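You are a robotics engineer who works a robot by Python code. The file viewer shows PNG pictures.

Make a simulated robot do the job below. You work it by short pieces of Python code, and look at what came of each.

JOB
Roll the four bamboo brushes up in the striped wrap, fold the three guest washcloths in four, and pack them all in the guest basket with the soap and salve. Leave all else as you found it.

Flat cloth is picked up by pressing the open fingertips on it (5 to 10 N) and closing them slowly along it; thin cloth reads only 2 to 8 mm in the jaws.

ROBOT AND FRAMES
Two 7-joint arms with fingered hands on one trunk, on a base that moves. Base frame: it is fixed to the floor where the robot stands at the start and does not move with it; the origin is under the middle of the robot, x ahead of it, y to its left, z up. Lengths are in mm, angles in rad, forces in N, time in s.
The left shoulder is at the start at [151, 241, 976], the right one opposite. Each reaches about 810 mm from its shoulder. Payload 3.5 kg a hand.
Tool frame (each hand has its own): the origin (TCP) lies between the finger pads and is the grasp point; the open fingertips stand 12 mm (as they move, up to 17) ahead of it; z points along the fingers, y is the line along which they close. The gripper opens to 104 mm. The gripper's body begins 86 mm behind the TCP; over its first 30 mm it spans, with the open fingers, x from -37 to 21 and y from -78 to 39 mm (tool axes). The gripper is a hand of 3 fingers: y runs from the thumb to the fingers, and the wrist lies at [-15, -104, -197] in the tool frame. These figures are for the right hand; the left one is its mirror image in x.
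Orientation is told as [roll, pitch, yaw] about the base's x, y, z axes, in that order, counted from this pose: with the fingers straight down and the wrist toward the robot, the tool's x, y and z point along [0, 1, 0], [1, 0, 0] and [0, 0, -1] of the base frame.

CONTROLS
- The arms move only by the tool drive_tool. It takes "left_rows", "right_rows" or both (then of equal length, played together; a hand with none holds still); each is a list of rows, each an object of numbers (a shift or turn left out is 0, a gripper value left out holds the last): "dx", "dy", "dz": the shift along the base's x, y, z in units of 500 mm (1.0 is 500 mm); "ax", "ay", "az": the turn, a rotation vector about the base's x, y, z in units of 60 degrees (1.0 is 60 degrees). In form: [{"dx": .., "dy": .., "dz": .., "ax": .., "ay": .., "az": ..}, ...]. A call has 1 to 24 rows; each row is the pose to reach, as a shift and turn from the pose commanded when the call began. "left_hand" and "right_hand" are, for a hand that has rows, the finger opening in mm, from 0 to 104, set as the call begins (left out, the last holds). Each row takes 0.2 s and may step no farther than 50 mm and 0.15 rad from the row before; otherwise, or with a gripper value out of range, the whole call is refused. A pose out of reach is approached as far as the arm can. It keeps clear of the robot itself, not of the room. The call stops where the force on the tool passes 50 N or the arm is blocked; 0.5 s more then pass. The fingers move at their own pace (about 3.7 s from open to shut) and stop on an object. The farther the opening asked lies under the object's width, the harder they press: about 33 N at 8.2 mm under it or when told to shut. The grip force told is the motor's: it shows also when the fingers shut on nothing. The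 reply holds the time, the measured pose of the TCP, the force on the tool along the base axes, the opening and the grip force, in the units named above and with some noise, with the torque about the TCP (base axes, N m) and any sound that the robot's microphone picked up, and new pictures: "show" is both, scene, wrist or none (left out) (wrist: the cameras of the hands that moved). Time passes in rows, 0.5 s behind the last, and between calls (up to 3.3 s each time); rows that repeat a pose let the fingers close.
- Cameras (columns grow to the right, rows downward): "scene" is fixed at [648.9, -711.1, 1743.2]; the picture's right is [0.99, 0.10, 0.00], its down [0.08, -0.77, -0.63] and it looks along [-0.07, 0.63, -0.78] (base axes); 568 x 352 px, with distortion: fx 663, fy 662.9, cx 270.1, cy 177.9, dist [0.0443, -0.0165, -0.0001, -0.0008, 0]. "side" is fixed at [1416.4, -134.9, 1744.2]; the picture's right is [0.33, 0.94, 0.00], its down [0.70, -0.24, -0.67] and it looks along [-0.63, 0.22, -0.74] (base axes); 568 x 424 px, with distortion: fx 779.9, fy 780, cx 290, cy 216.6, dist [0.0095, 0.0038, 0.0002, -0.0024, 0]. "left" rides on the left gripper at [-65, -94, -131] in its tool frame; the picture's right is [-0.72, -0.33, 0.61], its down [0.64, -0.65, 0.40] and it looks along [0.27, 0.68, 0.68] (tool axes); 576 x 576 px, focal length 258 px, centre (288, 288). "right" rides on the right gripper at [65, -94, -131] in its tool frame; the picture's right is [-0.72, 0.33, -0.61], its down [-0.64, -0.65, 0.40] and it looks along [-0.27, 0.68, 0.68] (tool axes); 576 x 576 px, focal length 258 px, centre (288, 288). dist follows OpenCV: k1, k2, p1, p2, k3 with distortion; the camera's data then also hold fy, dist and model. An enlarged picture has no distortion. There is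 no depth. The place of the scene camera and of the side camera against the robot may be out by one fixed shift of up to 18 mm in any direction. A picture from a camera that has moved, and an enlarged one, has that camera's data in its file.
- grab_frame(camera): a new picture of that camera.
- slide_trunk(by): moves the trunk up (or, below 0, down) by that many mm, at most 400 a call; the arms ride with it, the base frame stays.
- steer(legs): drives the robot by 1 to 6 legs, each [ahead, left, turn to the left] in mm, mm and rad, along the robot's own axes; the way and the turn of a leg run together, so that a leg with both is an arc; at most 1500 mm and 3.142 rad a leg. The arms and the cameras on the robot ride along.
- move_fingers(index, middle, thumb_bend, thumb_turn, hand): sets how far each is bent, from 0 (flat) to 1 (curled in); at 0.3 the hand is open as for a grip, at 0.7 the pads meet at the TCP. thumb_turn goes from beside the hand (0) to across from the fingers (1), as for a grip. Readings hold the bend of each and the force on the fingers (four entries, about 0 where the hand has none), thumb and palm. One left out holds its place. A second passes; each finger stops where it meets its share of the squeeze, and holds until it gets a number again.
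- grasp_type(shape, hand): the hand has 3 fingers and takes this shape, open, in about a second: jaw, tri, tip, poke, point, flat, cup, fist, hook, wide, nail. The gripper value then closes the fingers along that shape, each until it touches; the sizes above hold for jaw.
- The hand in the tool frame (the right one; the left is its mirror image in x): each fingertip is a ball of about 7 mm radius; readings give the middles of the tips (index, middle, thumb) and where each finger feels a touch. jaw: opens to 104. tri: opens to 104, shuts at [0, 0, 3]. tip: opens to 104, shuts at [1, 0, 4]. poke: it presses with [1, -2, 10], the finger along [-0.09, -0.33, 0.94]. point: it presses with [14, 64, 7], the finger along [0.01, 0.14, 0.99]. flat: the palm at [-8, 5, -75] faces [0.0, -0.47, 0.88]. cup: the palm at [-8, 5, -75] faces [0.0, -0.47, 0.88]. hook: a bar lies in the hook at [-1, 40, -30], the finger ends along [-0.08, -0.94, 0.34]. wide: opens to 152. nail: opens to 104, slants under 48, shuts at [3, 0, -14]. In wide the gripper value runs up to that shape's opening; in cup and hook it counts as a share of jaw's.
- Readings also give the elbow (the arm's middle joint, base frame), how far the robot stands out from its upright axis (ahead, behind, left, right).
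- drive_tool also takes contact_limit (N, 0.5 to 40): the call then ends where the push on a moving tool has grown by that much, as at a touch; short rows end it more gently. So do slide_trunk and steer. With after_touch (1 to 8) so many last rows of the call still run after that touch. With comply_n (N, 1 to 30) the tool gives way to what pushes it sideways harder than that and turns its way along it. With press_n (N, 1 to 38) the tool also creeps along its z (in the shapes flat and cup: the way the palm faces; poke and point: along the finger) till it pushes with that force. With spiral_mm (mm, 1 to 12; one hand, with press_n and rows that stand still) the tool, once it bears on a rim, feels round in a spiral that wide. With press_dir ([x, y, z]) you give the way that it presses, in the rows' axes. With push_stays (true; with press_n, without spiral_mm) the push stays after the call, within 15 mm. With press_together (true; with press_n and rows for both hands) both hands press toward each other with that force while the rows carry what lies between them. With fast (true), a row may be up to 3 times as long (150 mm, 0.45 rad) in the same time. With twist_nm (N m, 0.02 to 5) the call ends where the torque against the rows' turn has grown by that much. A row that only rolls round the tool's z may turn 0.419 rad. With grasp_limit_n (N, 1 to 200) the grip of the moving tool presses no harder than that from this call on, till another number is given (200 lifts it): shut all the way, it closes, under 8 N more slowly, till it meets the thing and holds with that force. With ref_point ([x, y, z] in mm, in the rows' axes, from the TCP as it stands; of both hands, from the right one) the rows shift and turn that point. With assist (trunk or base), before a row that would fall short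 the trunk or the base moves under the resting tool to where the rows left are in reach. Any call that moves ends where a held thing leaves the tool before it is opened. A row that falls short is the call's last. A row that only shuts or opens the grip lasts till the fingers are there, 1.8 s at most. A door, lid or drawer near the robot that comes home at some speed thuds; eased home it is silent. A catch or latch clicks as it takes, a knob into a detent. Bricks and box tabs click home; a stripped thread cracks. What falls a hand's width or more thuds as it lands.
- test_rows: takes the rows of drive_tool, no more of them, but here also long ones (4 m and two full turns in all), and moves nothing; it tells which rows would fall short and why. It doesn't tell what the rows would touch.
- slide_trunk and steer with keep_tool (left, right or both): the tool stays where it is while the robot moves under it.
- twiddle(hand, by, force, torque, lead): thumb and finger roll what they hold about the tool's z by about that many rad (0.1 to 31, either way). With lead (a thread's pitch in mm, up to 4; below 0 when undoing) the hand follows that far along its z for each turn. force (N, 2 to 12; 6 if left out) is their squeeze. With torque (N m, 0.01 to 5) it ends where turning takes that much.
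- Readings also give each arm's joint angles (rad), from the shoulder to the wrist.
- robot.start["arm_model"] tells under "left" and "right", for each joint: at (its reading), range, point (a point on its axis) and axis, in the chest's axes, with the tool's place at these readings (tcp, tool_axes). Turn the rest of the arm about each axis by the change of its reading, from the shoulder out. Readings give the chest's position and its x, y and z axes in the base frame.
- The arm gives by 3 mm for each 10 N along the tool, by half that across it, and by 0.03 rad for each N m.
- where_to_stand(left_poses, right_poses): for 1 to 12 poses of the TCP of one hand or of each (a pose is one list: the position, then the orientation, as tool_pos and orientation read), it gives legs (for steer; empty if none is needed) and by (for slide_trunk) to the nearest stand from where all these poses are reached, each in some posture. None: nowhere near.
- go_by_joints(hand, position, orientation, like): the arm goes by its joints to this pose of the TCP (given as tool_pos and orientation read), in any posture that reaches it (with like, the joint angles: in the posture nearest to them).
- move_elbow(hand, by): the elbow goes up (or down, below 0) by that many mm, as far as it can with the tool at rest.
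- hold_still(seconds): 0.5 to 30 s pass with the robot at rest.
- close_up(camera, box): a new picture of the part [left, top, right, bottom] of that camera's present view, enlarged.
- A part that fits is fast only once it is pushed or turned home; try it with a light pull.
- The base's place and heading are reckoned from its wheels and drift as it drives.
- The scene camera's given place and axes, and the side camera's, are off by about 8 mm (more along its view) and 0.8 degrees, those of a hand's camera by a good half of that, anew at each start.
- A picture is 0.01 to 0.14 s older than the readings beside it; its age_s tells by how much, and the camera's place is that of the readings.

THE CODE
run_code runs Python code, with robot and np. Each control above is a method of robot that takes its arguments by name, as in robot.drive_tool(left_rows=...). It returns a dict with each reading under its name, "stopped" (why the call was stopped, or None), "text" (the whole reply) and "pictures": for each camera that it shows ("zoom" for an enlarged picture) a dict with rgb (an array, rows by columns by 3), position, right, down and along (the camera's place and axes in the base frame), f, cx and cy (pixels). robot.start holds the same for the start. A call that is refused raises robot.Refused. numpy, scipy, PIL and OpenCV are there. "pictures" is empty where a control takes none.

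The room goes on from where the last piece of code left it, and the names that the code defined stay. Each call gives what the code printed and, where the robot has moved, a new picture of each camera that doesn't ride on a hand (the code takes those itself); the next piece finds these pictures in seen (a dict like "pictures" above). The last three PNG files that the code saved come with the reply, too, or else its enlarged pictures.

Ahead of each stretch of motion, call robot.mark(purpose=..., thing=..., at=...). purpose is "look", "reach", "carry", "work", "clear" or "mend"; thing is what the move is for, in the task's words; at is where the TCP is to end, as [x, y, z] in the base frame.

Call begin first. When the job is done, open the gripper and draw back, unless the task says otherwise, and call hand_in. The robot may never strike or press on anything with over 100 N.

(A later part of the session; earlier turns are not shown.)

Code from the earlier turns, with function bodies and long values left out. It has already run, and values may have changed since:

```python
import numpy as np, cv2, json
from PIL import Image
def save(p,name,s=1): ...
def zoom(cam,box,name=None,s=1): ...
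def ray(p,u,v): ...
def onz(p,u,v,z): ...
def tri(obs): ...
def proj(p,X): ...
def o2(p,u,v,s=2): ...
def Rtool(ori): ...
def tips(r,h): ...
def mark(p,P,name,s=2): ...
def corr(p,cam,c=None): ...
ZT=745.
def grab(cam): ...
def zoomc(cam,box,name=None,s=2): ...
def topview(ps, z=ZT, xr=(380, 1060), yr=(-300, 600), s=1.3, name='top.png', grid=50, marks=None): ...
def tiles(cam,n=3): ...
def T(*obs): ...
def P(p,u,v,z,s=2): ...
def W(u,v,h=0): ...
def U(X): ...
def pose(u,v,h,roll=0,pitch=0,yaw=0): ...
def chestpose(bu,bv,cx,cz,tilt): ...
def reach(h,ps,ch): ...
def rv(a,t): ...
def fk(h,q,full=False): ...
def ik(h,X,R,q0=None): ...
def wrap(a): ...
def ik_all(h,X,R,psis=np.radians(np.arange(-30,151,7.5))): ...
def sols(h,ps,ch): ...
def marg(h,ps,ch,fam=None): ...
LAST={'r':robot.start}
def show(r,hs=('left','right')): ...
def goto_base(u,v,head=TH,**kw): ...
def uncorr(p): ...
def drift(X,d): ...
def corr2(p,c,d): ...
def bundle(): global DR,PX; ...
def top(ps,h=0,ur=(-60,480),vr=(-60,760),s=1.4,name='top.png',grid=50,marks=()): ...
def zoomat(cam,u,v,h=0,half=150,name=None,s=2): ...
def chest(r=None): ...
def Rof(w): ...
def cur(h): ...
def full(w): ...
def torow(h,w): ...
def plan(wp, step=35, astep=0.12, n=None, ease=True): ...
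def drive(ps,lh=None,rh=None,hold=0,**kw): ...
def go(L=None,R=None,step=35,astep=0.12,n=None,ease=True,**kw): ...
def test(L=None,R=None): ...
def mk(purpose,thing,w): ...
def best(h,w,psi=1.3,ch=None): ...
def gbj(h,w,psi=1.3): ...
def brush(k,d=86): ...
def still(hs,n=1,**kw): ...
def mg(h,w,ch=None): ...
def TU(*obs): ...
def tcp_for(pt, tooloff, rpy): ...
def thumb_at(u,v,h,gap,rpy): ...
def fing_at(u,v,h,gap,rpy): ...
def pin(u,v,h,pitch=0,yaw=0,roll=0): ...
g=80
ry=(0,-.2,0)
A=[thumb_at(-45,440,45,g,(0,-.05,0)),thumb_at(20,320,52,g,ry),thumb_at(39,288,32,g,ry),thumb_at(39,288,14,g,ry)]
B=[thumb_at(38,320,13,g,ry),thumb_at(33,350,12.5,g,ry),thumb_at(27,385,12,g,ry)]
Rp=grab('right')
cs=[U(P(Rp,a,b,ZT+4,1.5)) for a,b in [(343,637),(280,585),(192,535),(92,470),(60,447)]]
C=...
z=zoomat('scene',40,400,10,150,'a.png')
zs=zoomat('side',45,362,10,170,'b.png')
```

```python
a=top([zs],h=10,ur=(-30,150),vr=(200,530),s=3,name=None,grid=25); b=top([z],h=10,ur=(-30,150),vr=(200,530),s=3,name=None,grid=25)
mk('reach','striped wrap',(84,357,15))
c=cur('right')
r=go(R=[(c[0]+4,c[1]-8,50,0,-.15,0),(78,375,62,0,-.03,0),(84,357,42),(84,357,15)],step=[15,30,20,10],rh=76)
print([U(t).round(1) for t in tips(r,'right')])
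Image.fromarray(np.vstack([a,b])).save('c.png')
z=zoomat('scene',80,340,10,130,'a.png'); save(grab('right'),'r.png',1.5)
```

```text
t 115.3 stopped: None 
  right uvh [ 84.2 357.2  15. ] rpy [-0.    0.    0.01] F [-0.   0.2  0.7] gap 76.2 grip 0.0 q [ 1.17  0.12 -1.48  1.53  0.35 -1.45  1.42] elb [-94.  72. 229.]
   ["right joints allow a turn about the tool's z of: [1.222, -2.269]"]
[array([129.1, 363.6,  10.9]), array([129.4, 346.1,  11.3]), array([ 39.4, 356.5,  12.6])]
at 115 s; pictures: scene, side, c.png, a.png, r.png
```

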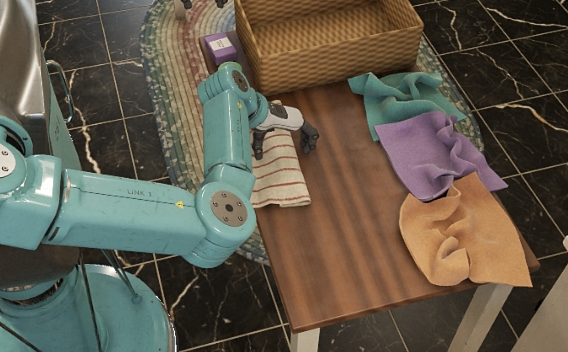

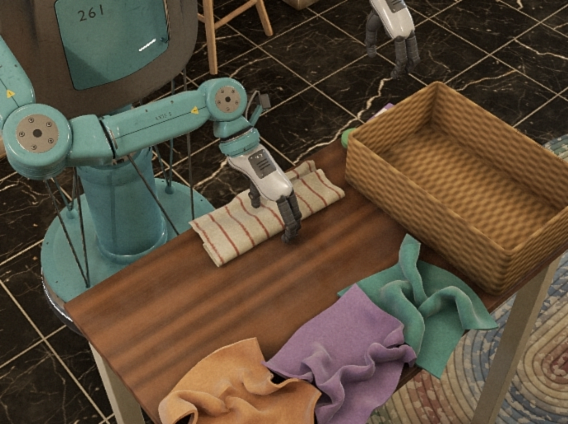

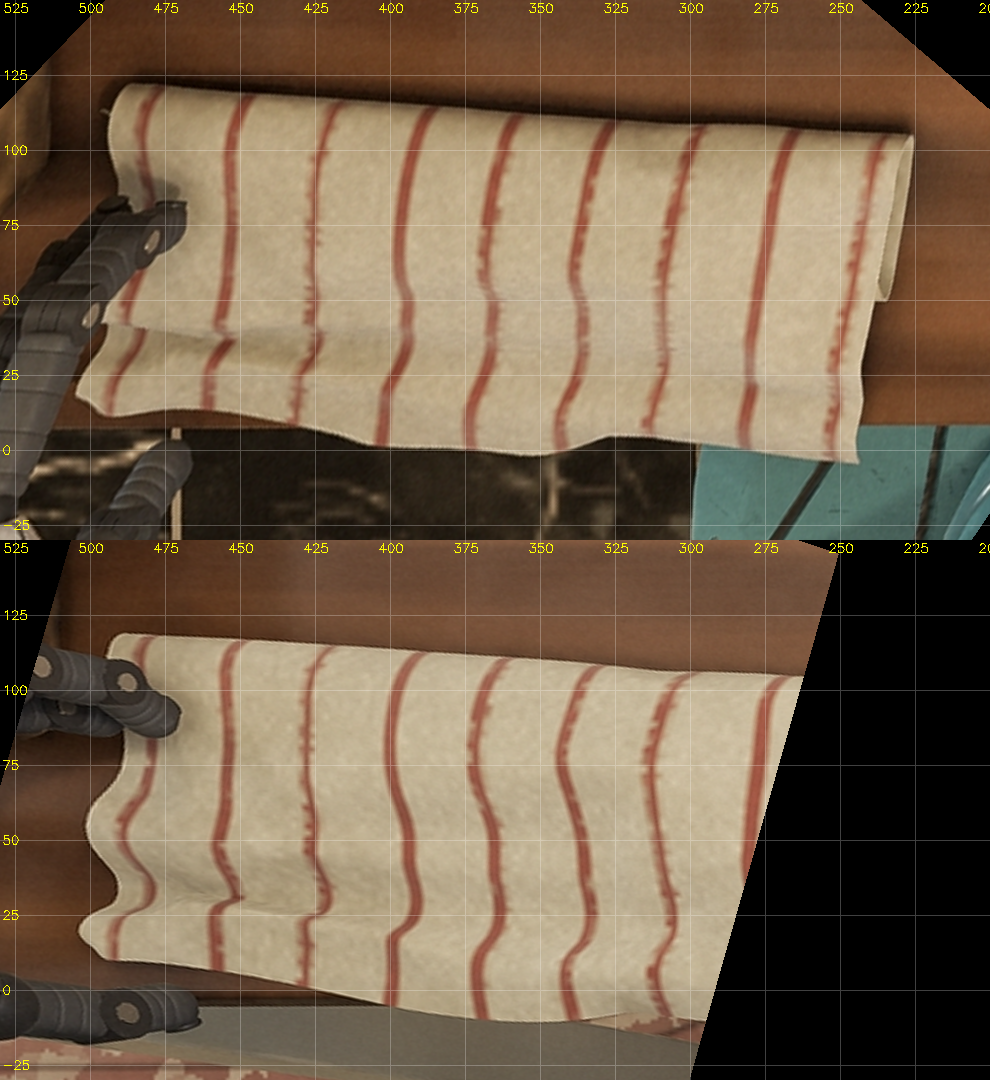

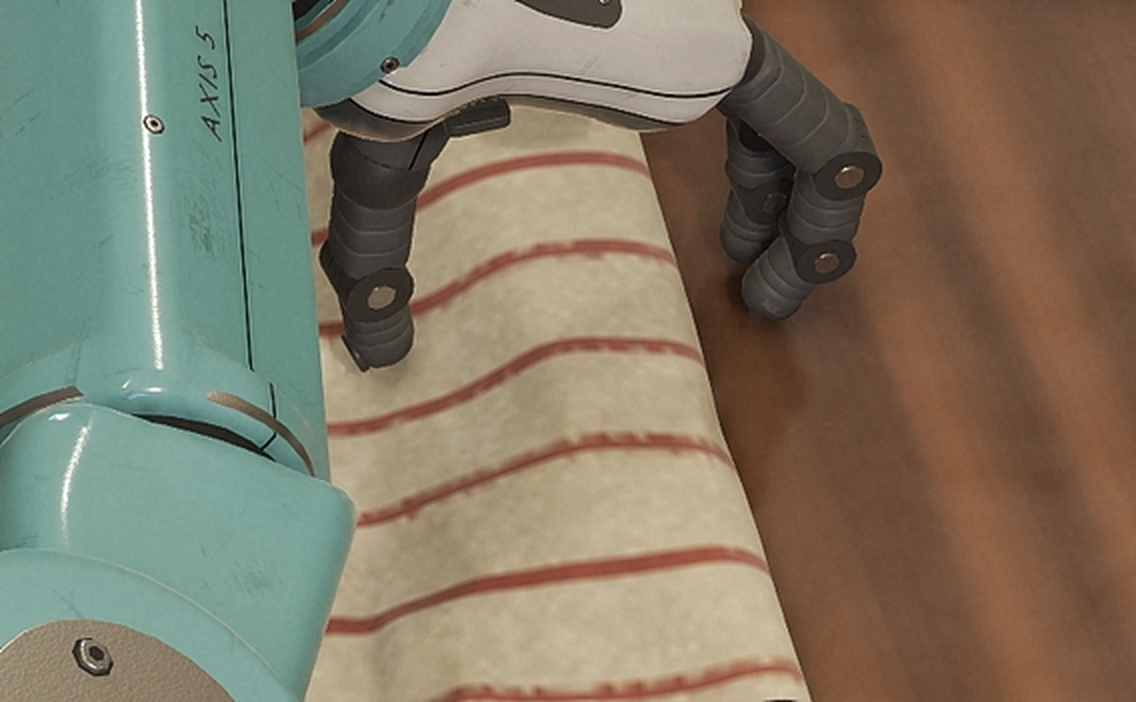

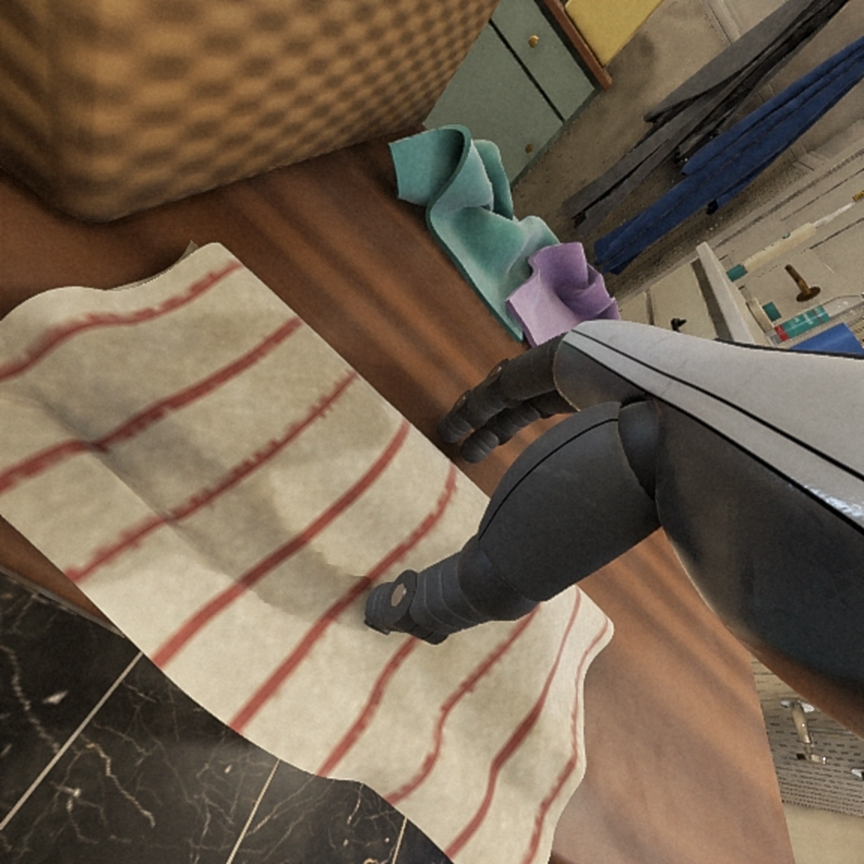

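```python
c=cur('right'); mk('work','striped wrap',c)
r=drive({'right':[c+[-1,0,-1.2,0,0,0],c+[-2,0,-1.5,0,0,-.02],c+[-3,0,-1.5,0,0,-.03]]},hold=7,rh=15,grasp_limit_n=8)
print([U(t).round(1) for t in tips(r,'right')],r['right_finger forces'])
z=zoomat('scene',80,340,10,150,'a.png'); zs=zoomat('side',70,362,10,170,'b.png'); save(grab('right'),'r.png',1.5)
```

```text
t 117.4 stopped: None 
  right uvh [ 80.8 357.4  13.8] rpy [ 0.    0.   -0.02] F [-0.4 -0.3  2.5] gap 25.6 grip 7.9 q [ 1.16  0.11 -1.47  1.53  0.34 -1.48  1.45] elb [-96.  75. 227.]
   ["right joints allow a turn about the tool's z of: [1.222, -2.269]"]
[array([ 96.5, 363.3,  10.7]), array([ 96.6, 345.6,   9.2]), array([ 58. , 358.4,  11.1])] [0.2, 0.1, 0.0, 0.1, 0.5, 0.0]
at 118 s; pictures: scene, side, a.png, b.png, r.png
```

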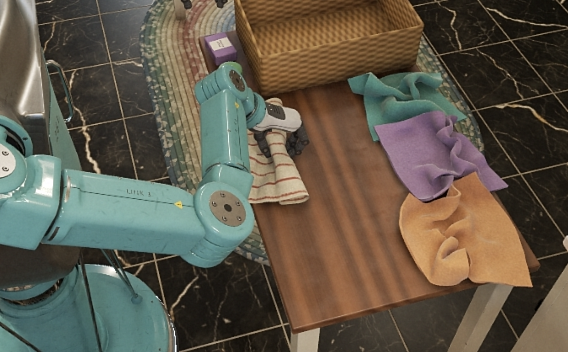

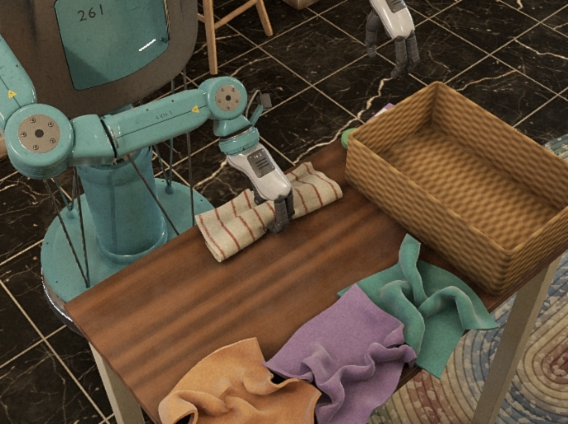

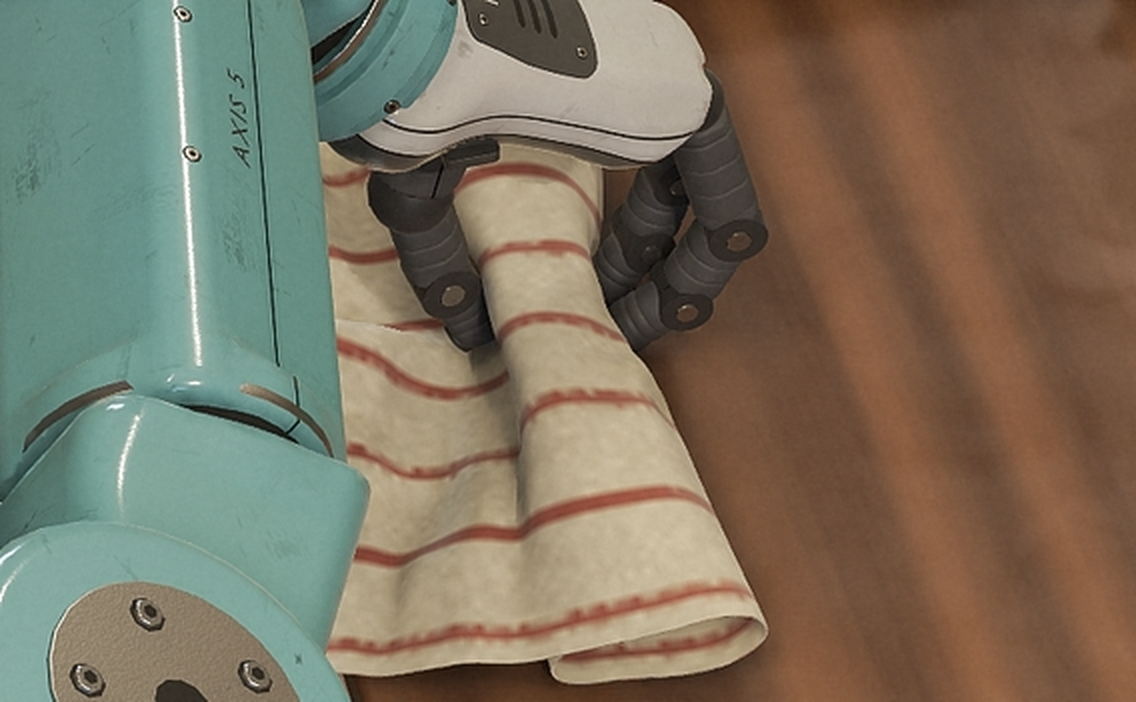

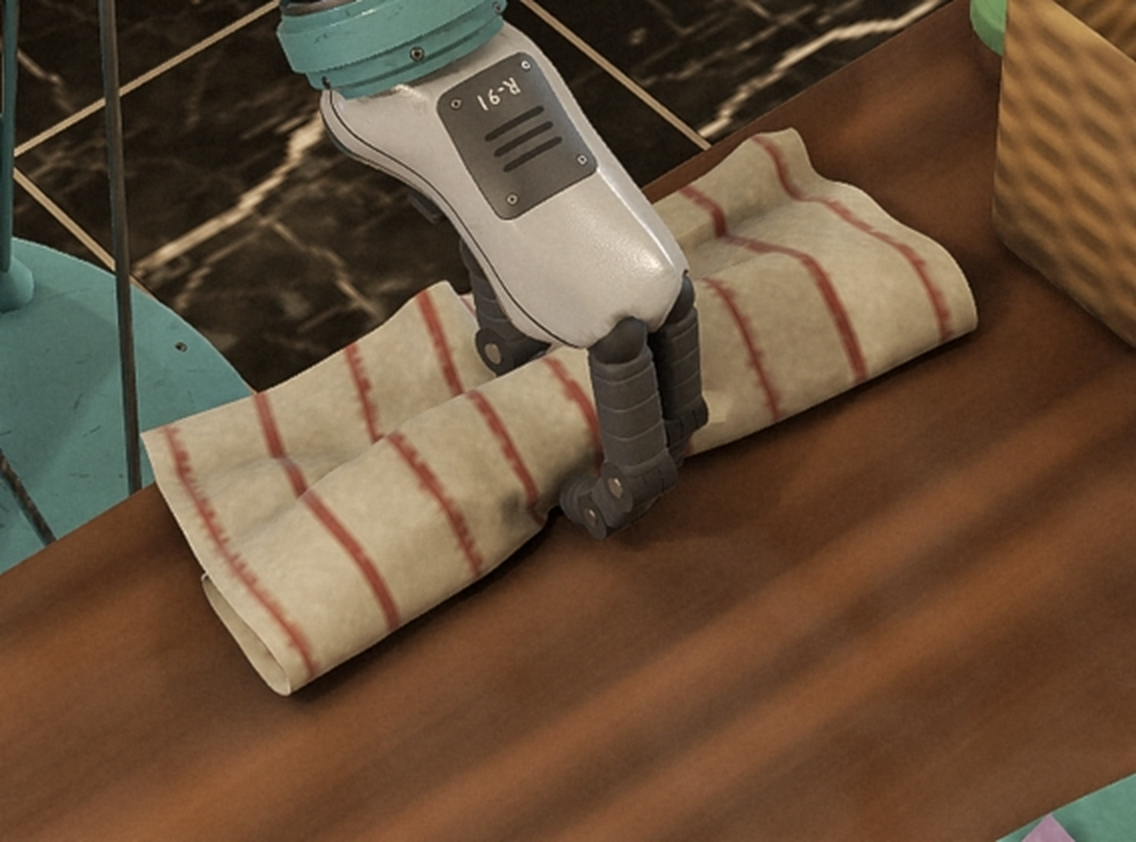

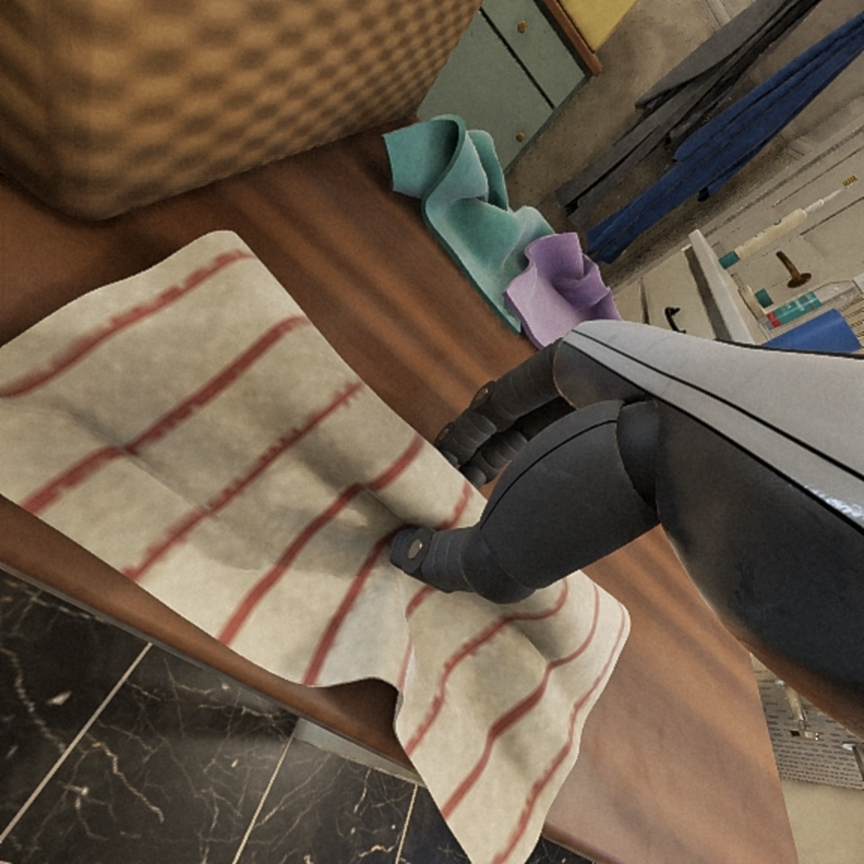

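```python
c=cur('right'); mk('work','striped wrap',(165,368,72))
r=go(R=[(c[0]+4,c[1],28,0,0,-.02),(115,362,58,0,0,0),(165,368,72,0,0,0)],step=[8,14,16])
z=zoomat('scene',150,340,45,150,'a.png'); zs=zoomat('side',150,362,45,170,'b.png'); Lp=grab('left'); save(grab('right'),'r.png',1.5)
```

```text
t 119.7 stopped: None 
  right uvh [165.1 368.   71.9] rpy [-0.  0. -0.] F [ 0.1  0.4 -0.3] gap 6.7 grip 0.1 q [ 1.32 -0.   -1.36  1.22  0.49 -1.36  1.22] elb [-73. 108. 273.]
   ["right joints allow a turn about the tool's z of: [0.698, -1.571]"]
at 121 s; pictures: scene, side, a.png, b.png, r.png
```

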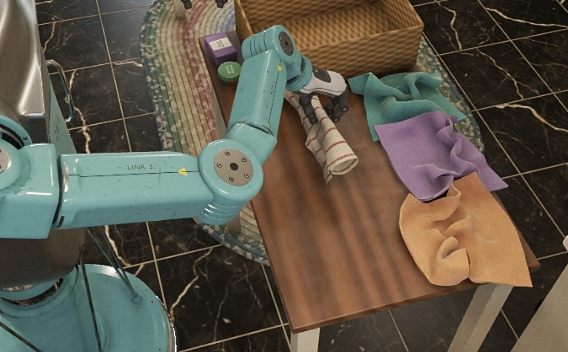

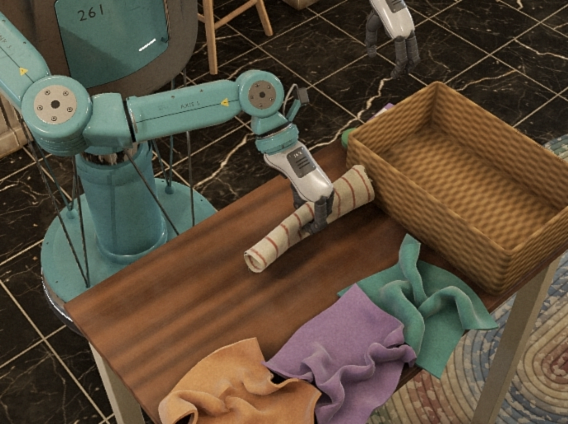

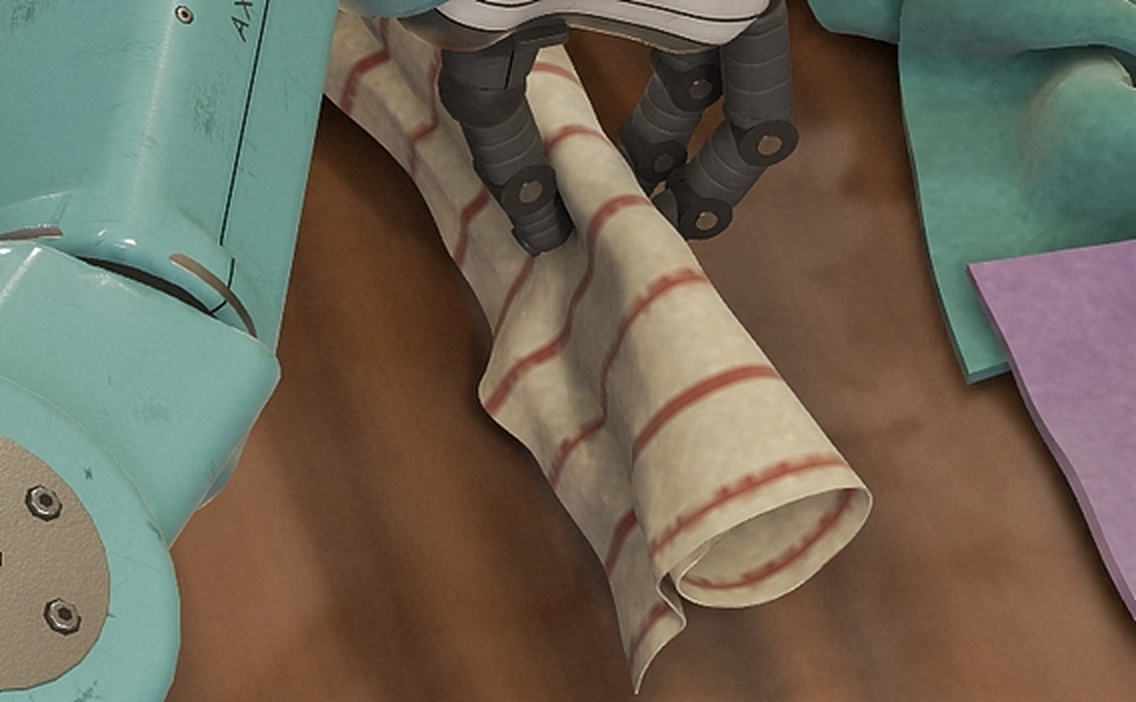

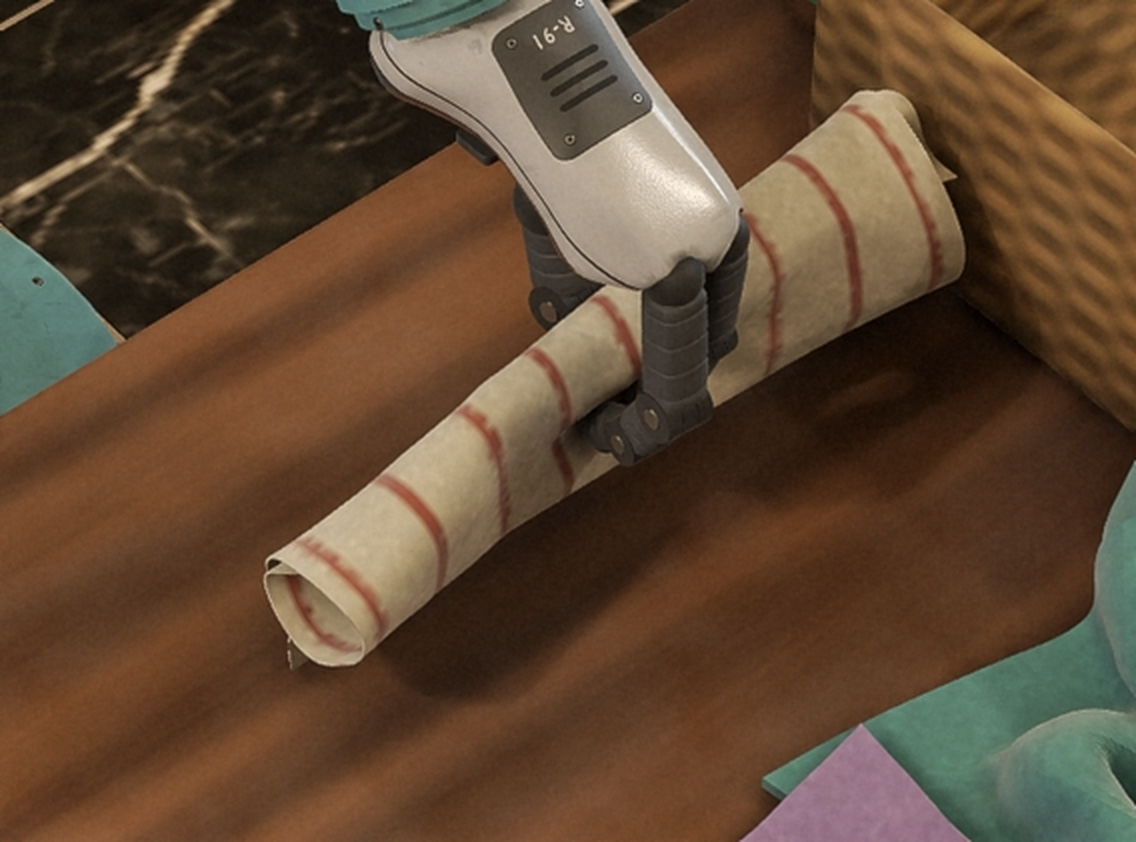

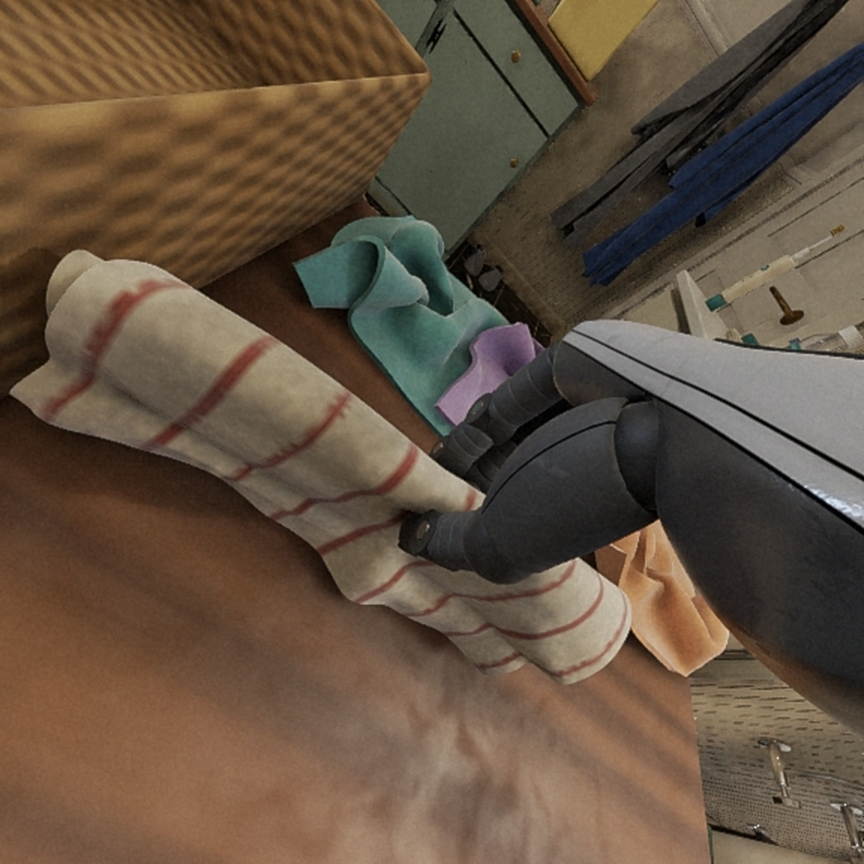

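```python
Rp=grab('right')
print('R corner',TU((z,637,693),(zs,292,668)),TU((z,637,693),(Rp,487,673,1.5)))
print('s2',TU((z,610,575),(Rp,446,634,1.5)),'s3',TU((z,556,488),(Rp,408,615,1.5)),'s4',TU((z,488,413),(Rp,357,602,1.5)),'s5',TU((z,494,342),(Rp,321,553,1.5)),'s6',TU((z,460,265),(Rp,272,518,1.5)),'s7',TU((z,414,175),(Rp,230,479,1.5)),'s8',TU((z,345,110),(Rp,150,447,1.5)))
print('loop bottom R',TU((z,745,607),(zs,335,665)),'loop far',TU((z,871,500),(zs,365,640)))
print(LAST['r']['right_fingertips'],LAST['r']['right_finger forces'])
save(Lp,'l.png',1.5)
```

```text
R corner (array([143.2, 257.6,   5.2]), [0.5, 0.5]) (array([142.9, 258. ,   3.5]), [0.8, 0.8])
s2 (array([147.4, 295.7,   5.7]), [1.2, 1.2]) s3 (array([142.1, 325.5,   9.4]), [0.8, 0.8]) s4 (array([132.7, 355.5,   9.9]), [0.5, 0.5]) s5 (array([143.4, 383.1,   6.1]), [0.2, 0.2]) s6 (array([143. , 412.9,   6.7]), [0.3, 0.3]) s7 (array([139. , 438.5,  19.9]), [2.4, 2.4]) s8 (array([129.2, 468.7,  20.1]), [4.1, 4.1])
loop bottom R (array([169.4, 254.3,  35.3]), [0.2, 0.2]) loop far (array([195.7, 245.4,  79.3]), [0.4, 0.4])
[[6.0, 8.5, 4.2], [-10.7, 9.3, 3.9], [1.2, -15.5, 2.9]] [0.0, 0.0, 0.0, 0.0, 0.1, 0.0]
at 121 s; pictures: l.png
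```

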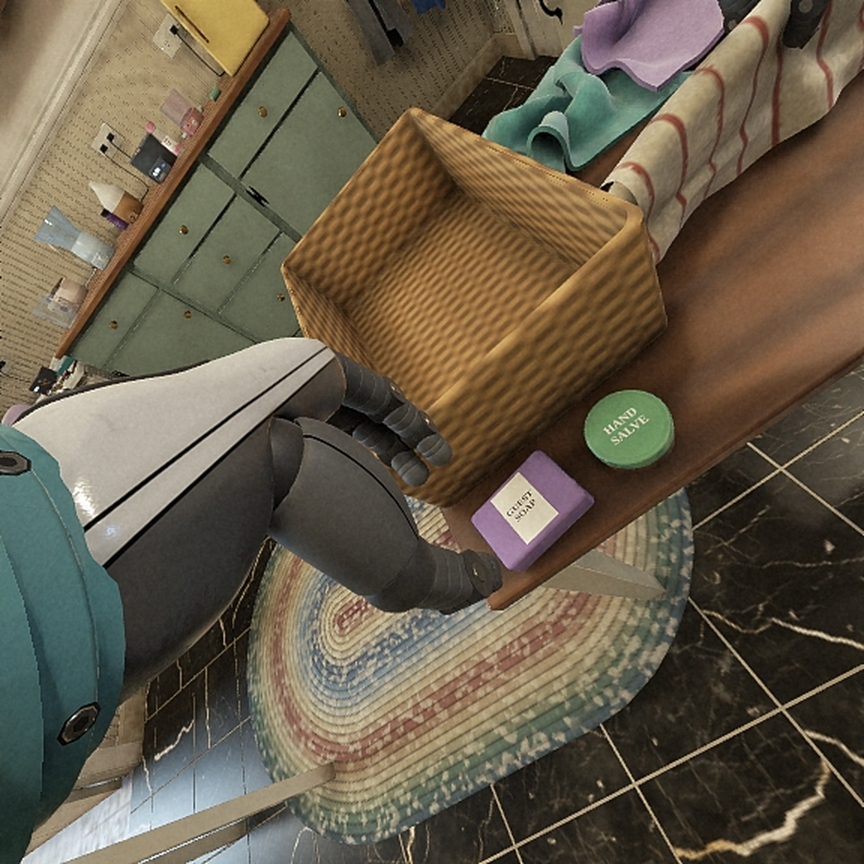

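```python
mk('work','striped wrap',(88,368,30))
r=go(R=[(156,368,65),(135,368,58),(112,368,49),(95,368,39),(88,368,30)],step=9)
z=zoomat('scene',95,300,25,110,'a.png'); zs=zoomat('side',90,362,20,170,'b.png'); save(grab('left'),'l.png',1.5)
```

```text
t 123.5 stopped: None 
  right uvh [ 88.2 368.   30.2] rpy [ 0.01 -0.   -0.  ] F [-0.6  0.2  2.2] gap 6.7 grip 0.8 q [ 1.21  0.09 -1.47  1.51  0.38 -1.47  1.43] elb [-89.  82. 238.]
   ["right joints allow a turn about the tool's z of: [1.047, -2.094]"]
at 124 s; pictures: scene, side, a.png, b.png, l.png
```

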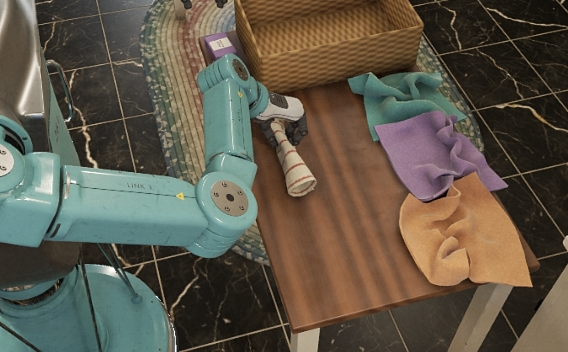

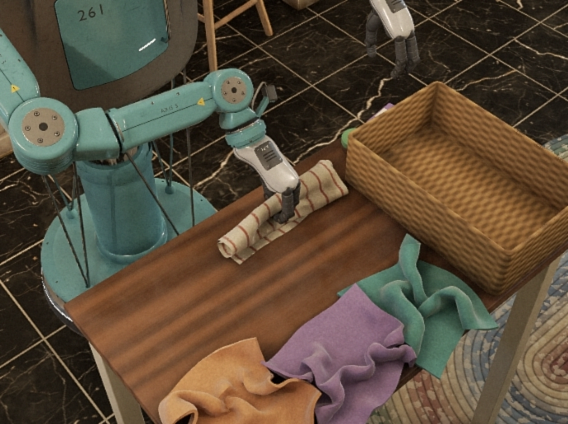

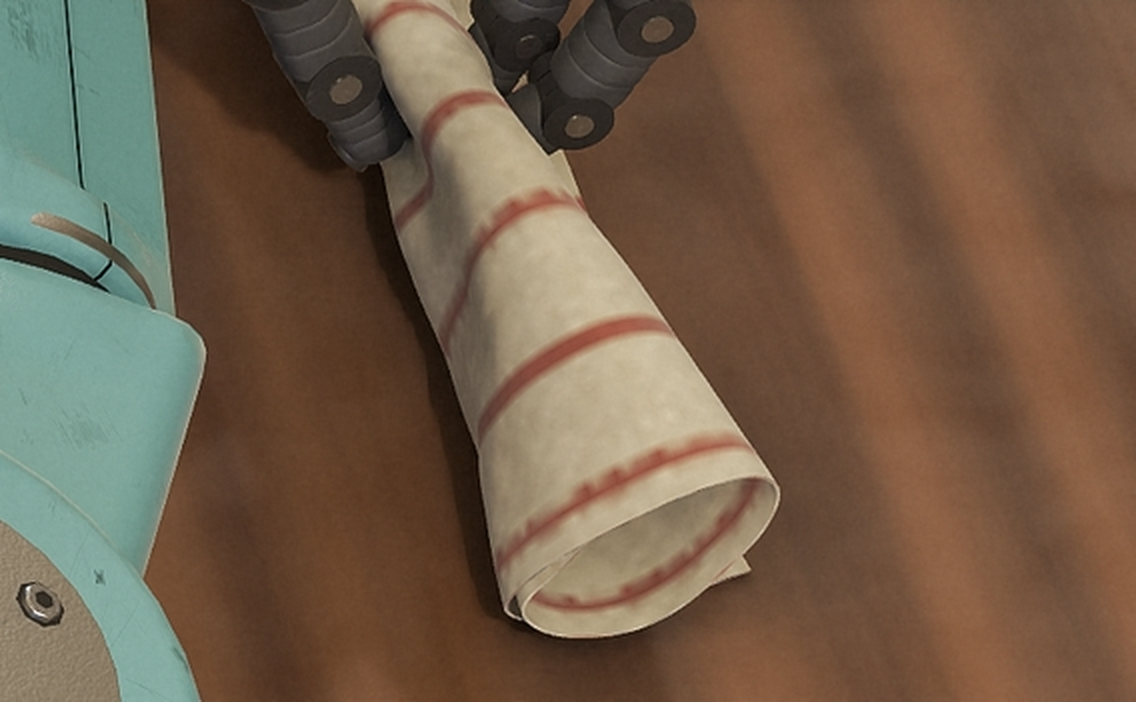

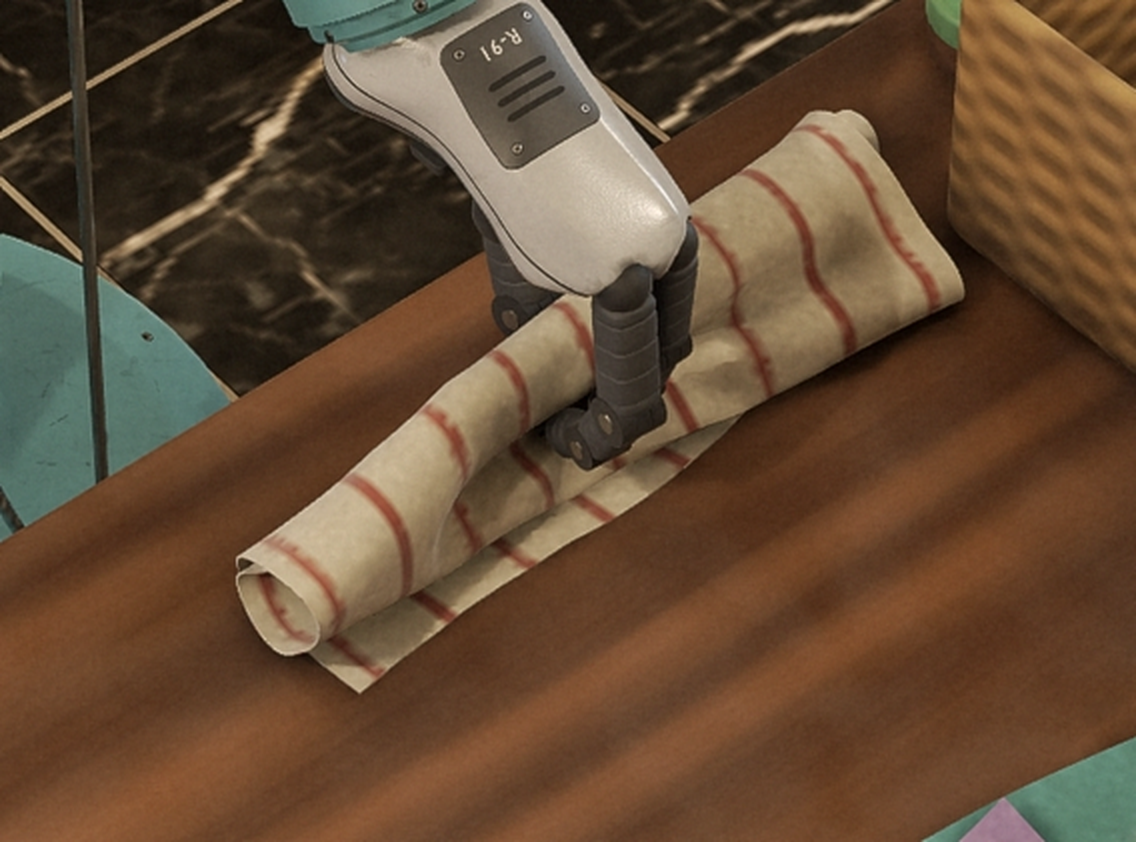

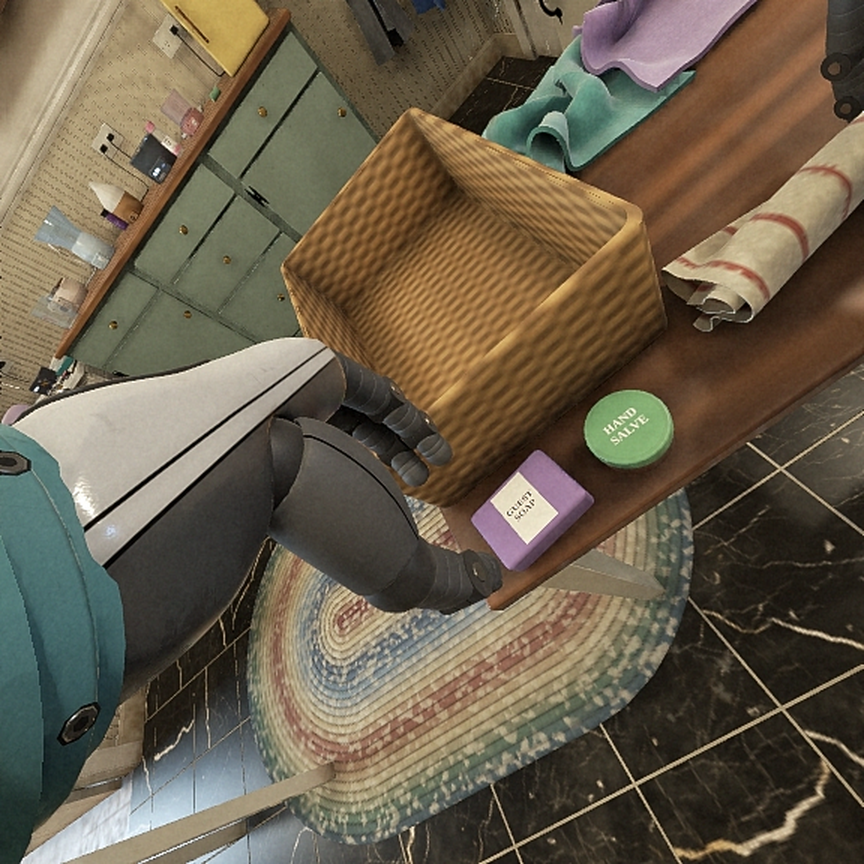

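```python
c=cur('right'); mk('clear','striped wrap',(110,200,100))
r=drive({'right':[c+[-.5,0,0,0,0,0],c+[-1,0,0,0,0,0],c+[-1,0,0,0,0,0],c+[-1,0,0,0,0,0],c+[-1,0,1,0,0,0],c+[-1,0,2,0,0,0],c+[-1,0,4,0,0,0]]},rh=60)
r=go(R=[(87,362,72),(105,260,100,0,-.15,0),(130,120,100,0,-.4,0)],step=[18,38,38])
z=zoomat('scene',90,370,15,190,'a.png'); zs=zoomat('side',90,372,15,170,'b.png'); save(grab('right'),'r.png',1.5)
```

```text
t 126.7 stopped: None 
  right uvh [ 86.8 368.3  33.1] rpy [ 0.01  0.   -0.  ] F [ 0.7  0.6 -0.2] gap 58.6 grip 0.1 q [ 1.21  0.09 -1.46  1.52  0.39 -1.48  1.43] elb [-88.  82. 239.]
   ["right joints allow a turn about the tool's z of: [1.047, -2.269]"]
t 129.2 stopped: None 
  right uvh [130.4 119.5 100.5] rpy [-0.01 -0.4   0.01] F [0.  0.3 0.6] gap 58.6 grip 0.0 q [ 1.17  0.9  -1.42  2.09  0.05 -1.18  1.45] elb [-172. -141.  281.]
   ["right joints allow a turn about the tool's z of: [1.745, -1.047]"]
at 129 s; pictures: scene, side, a.png, b.png, r.png
```

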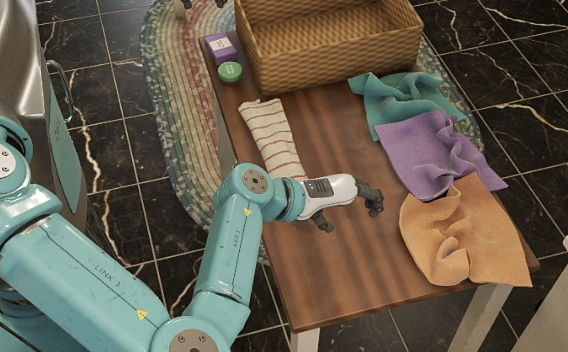

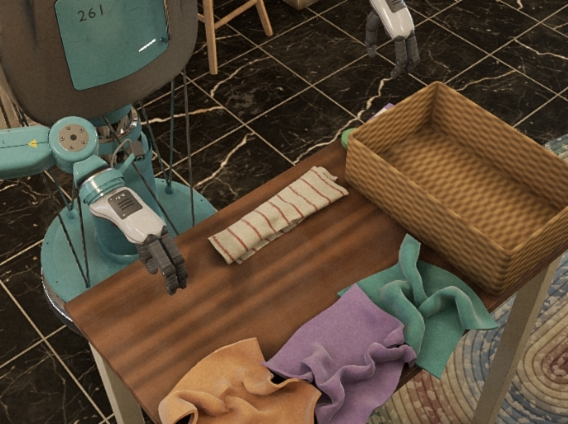

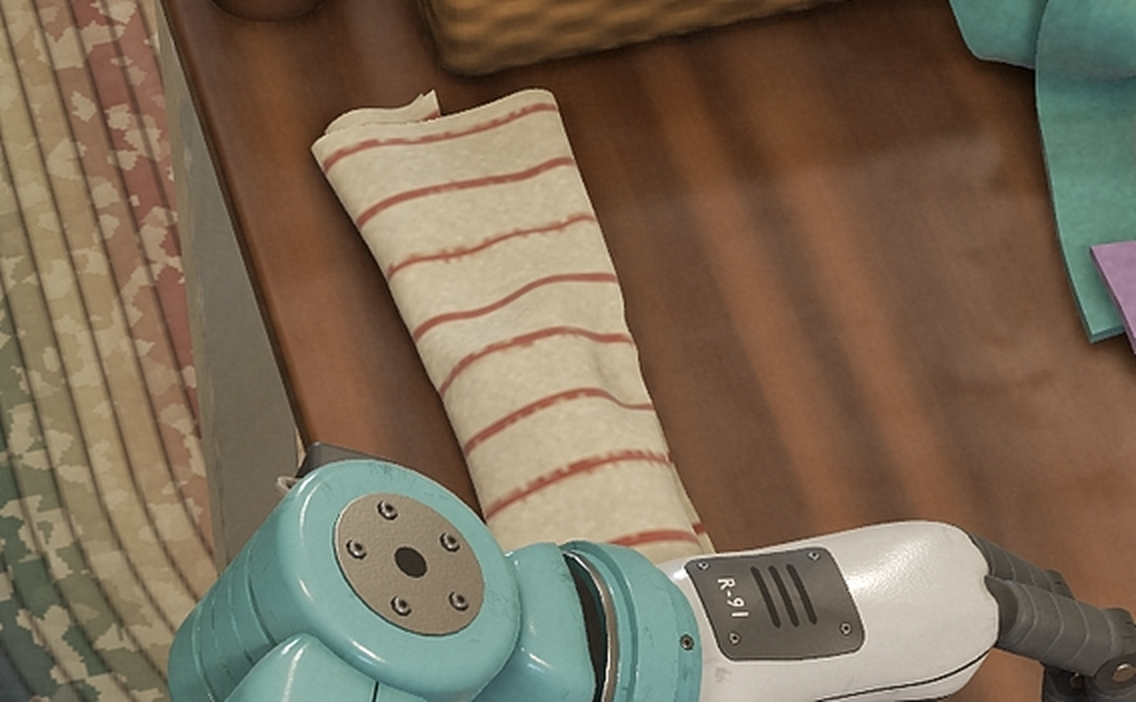

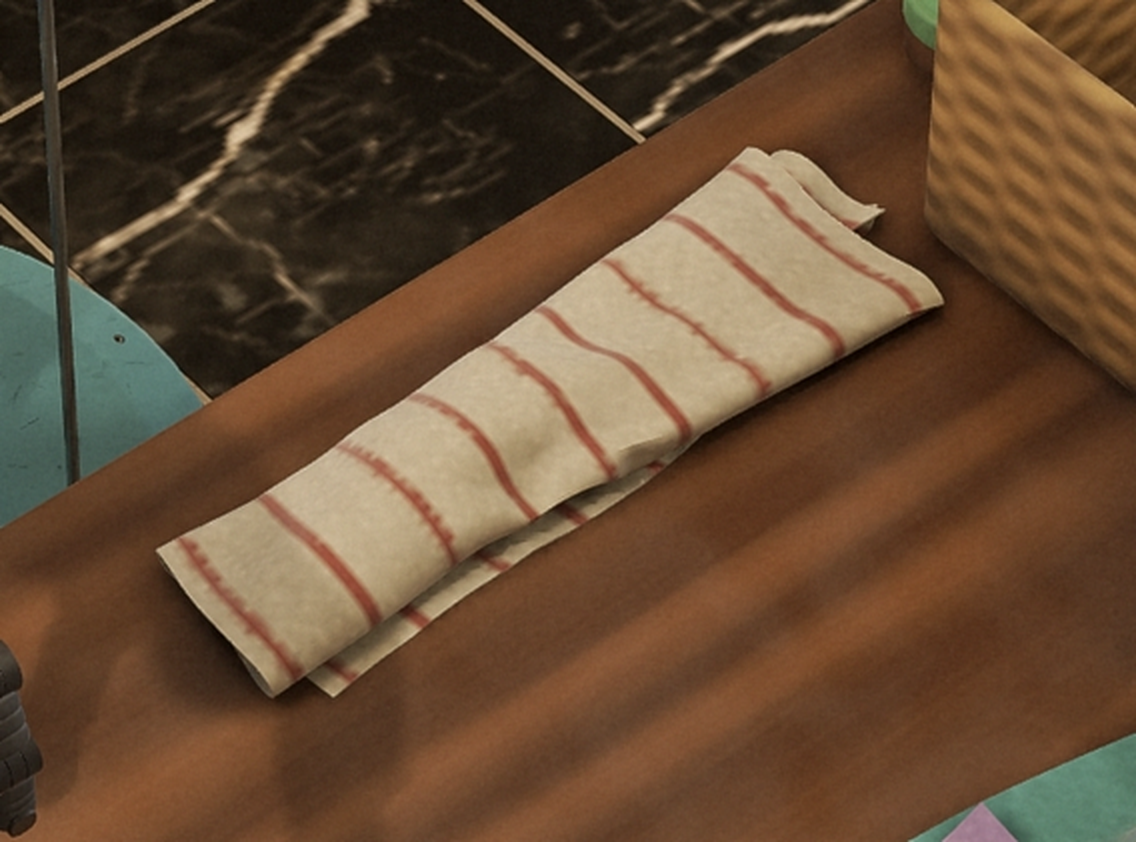

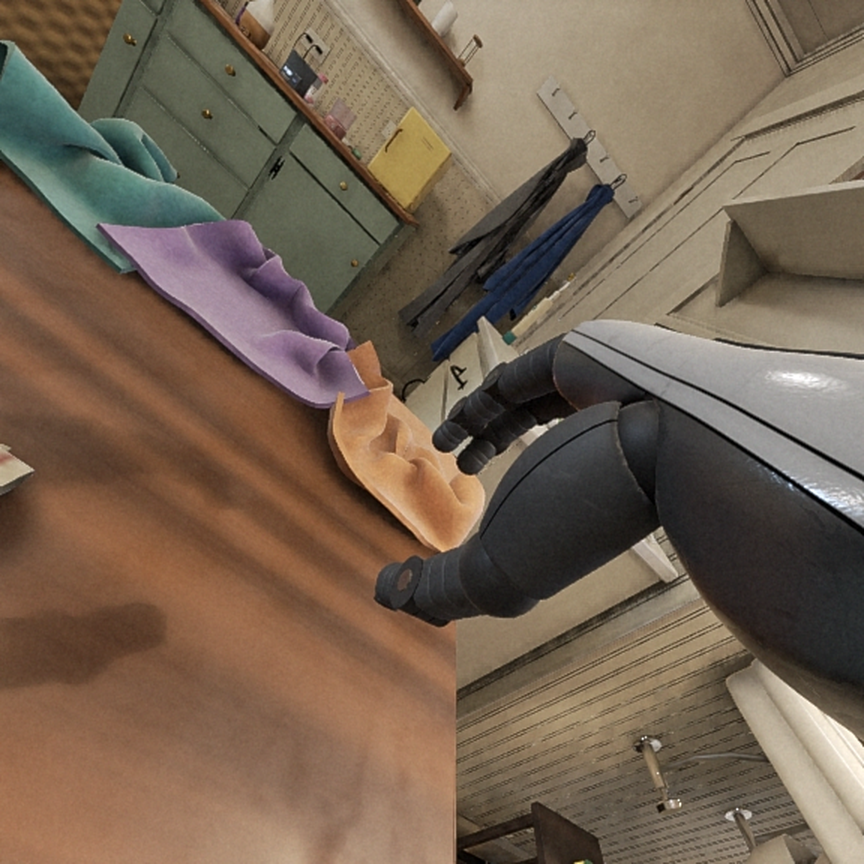

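```python
def zh(cam,box,name=None,s=1.7):
    z=corr(robot.close_up(camera=cam,box=[int(b) for b in box])['pictures']['zoom'],cam)
    if name: save(z,name,s)
    return z
RollZ=(z,zs)
oa=zoomat('scene',330,80,15,150,'a.png'); ob=zoomat('side',300,100,15,130,'b.png'); oc=zh('right',[200,220,350,370],'c.png')
```

```text
at 129 s; pictures: a.png, b.png, c.png
```

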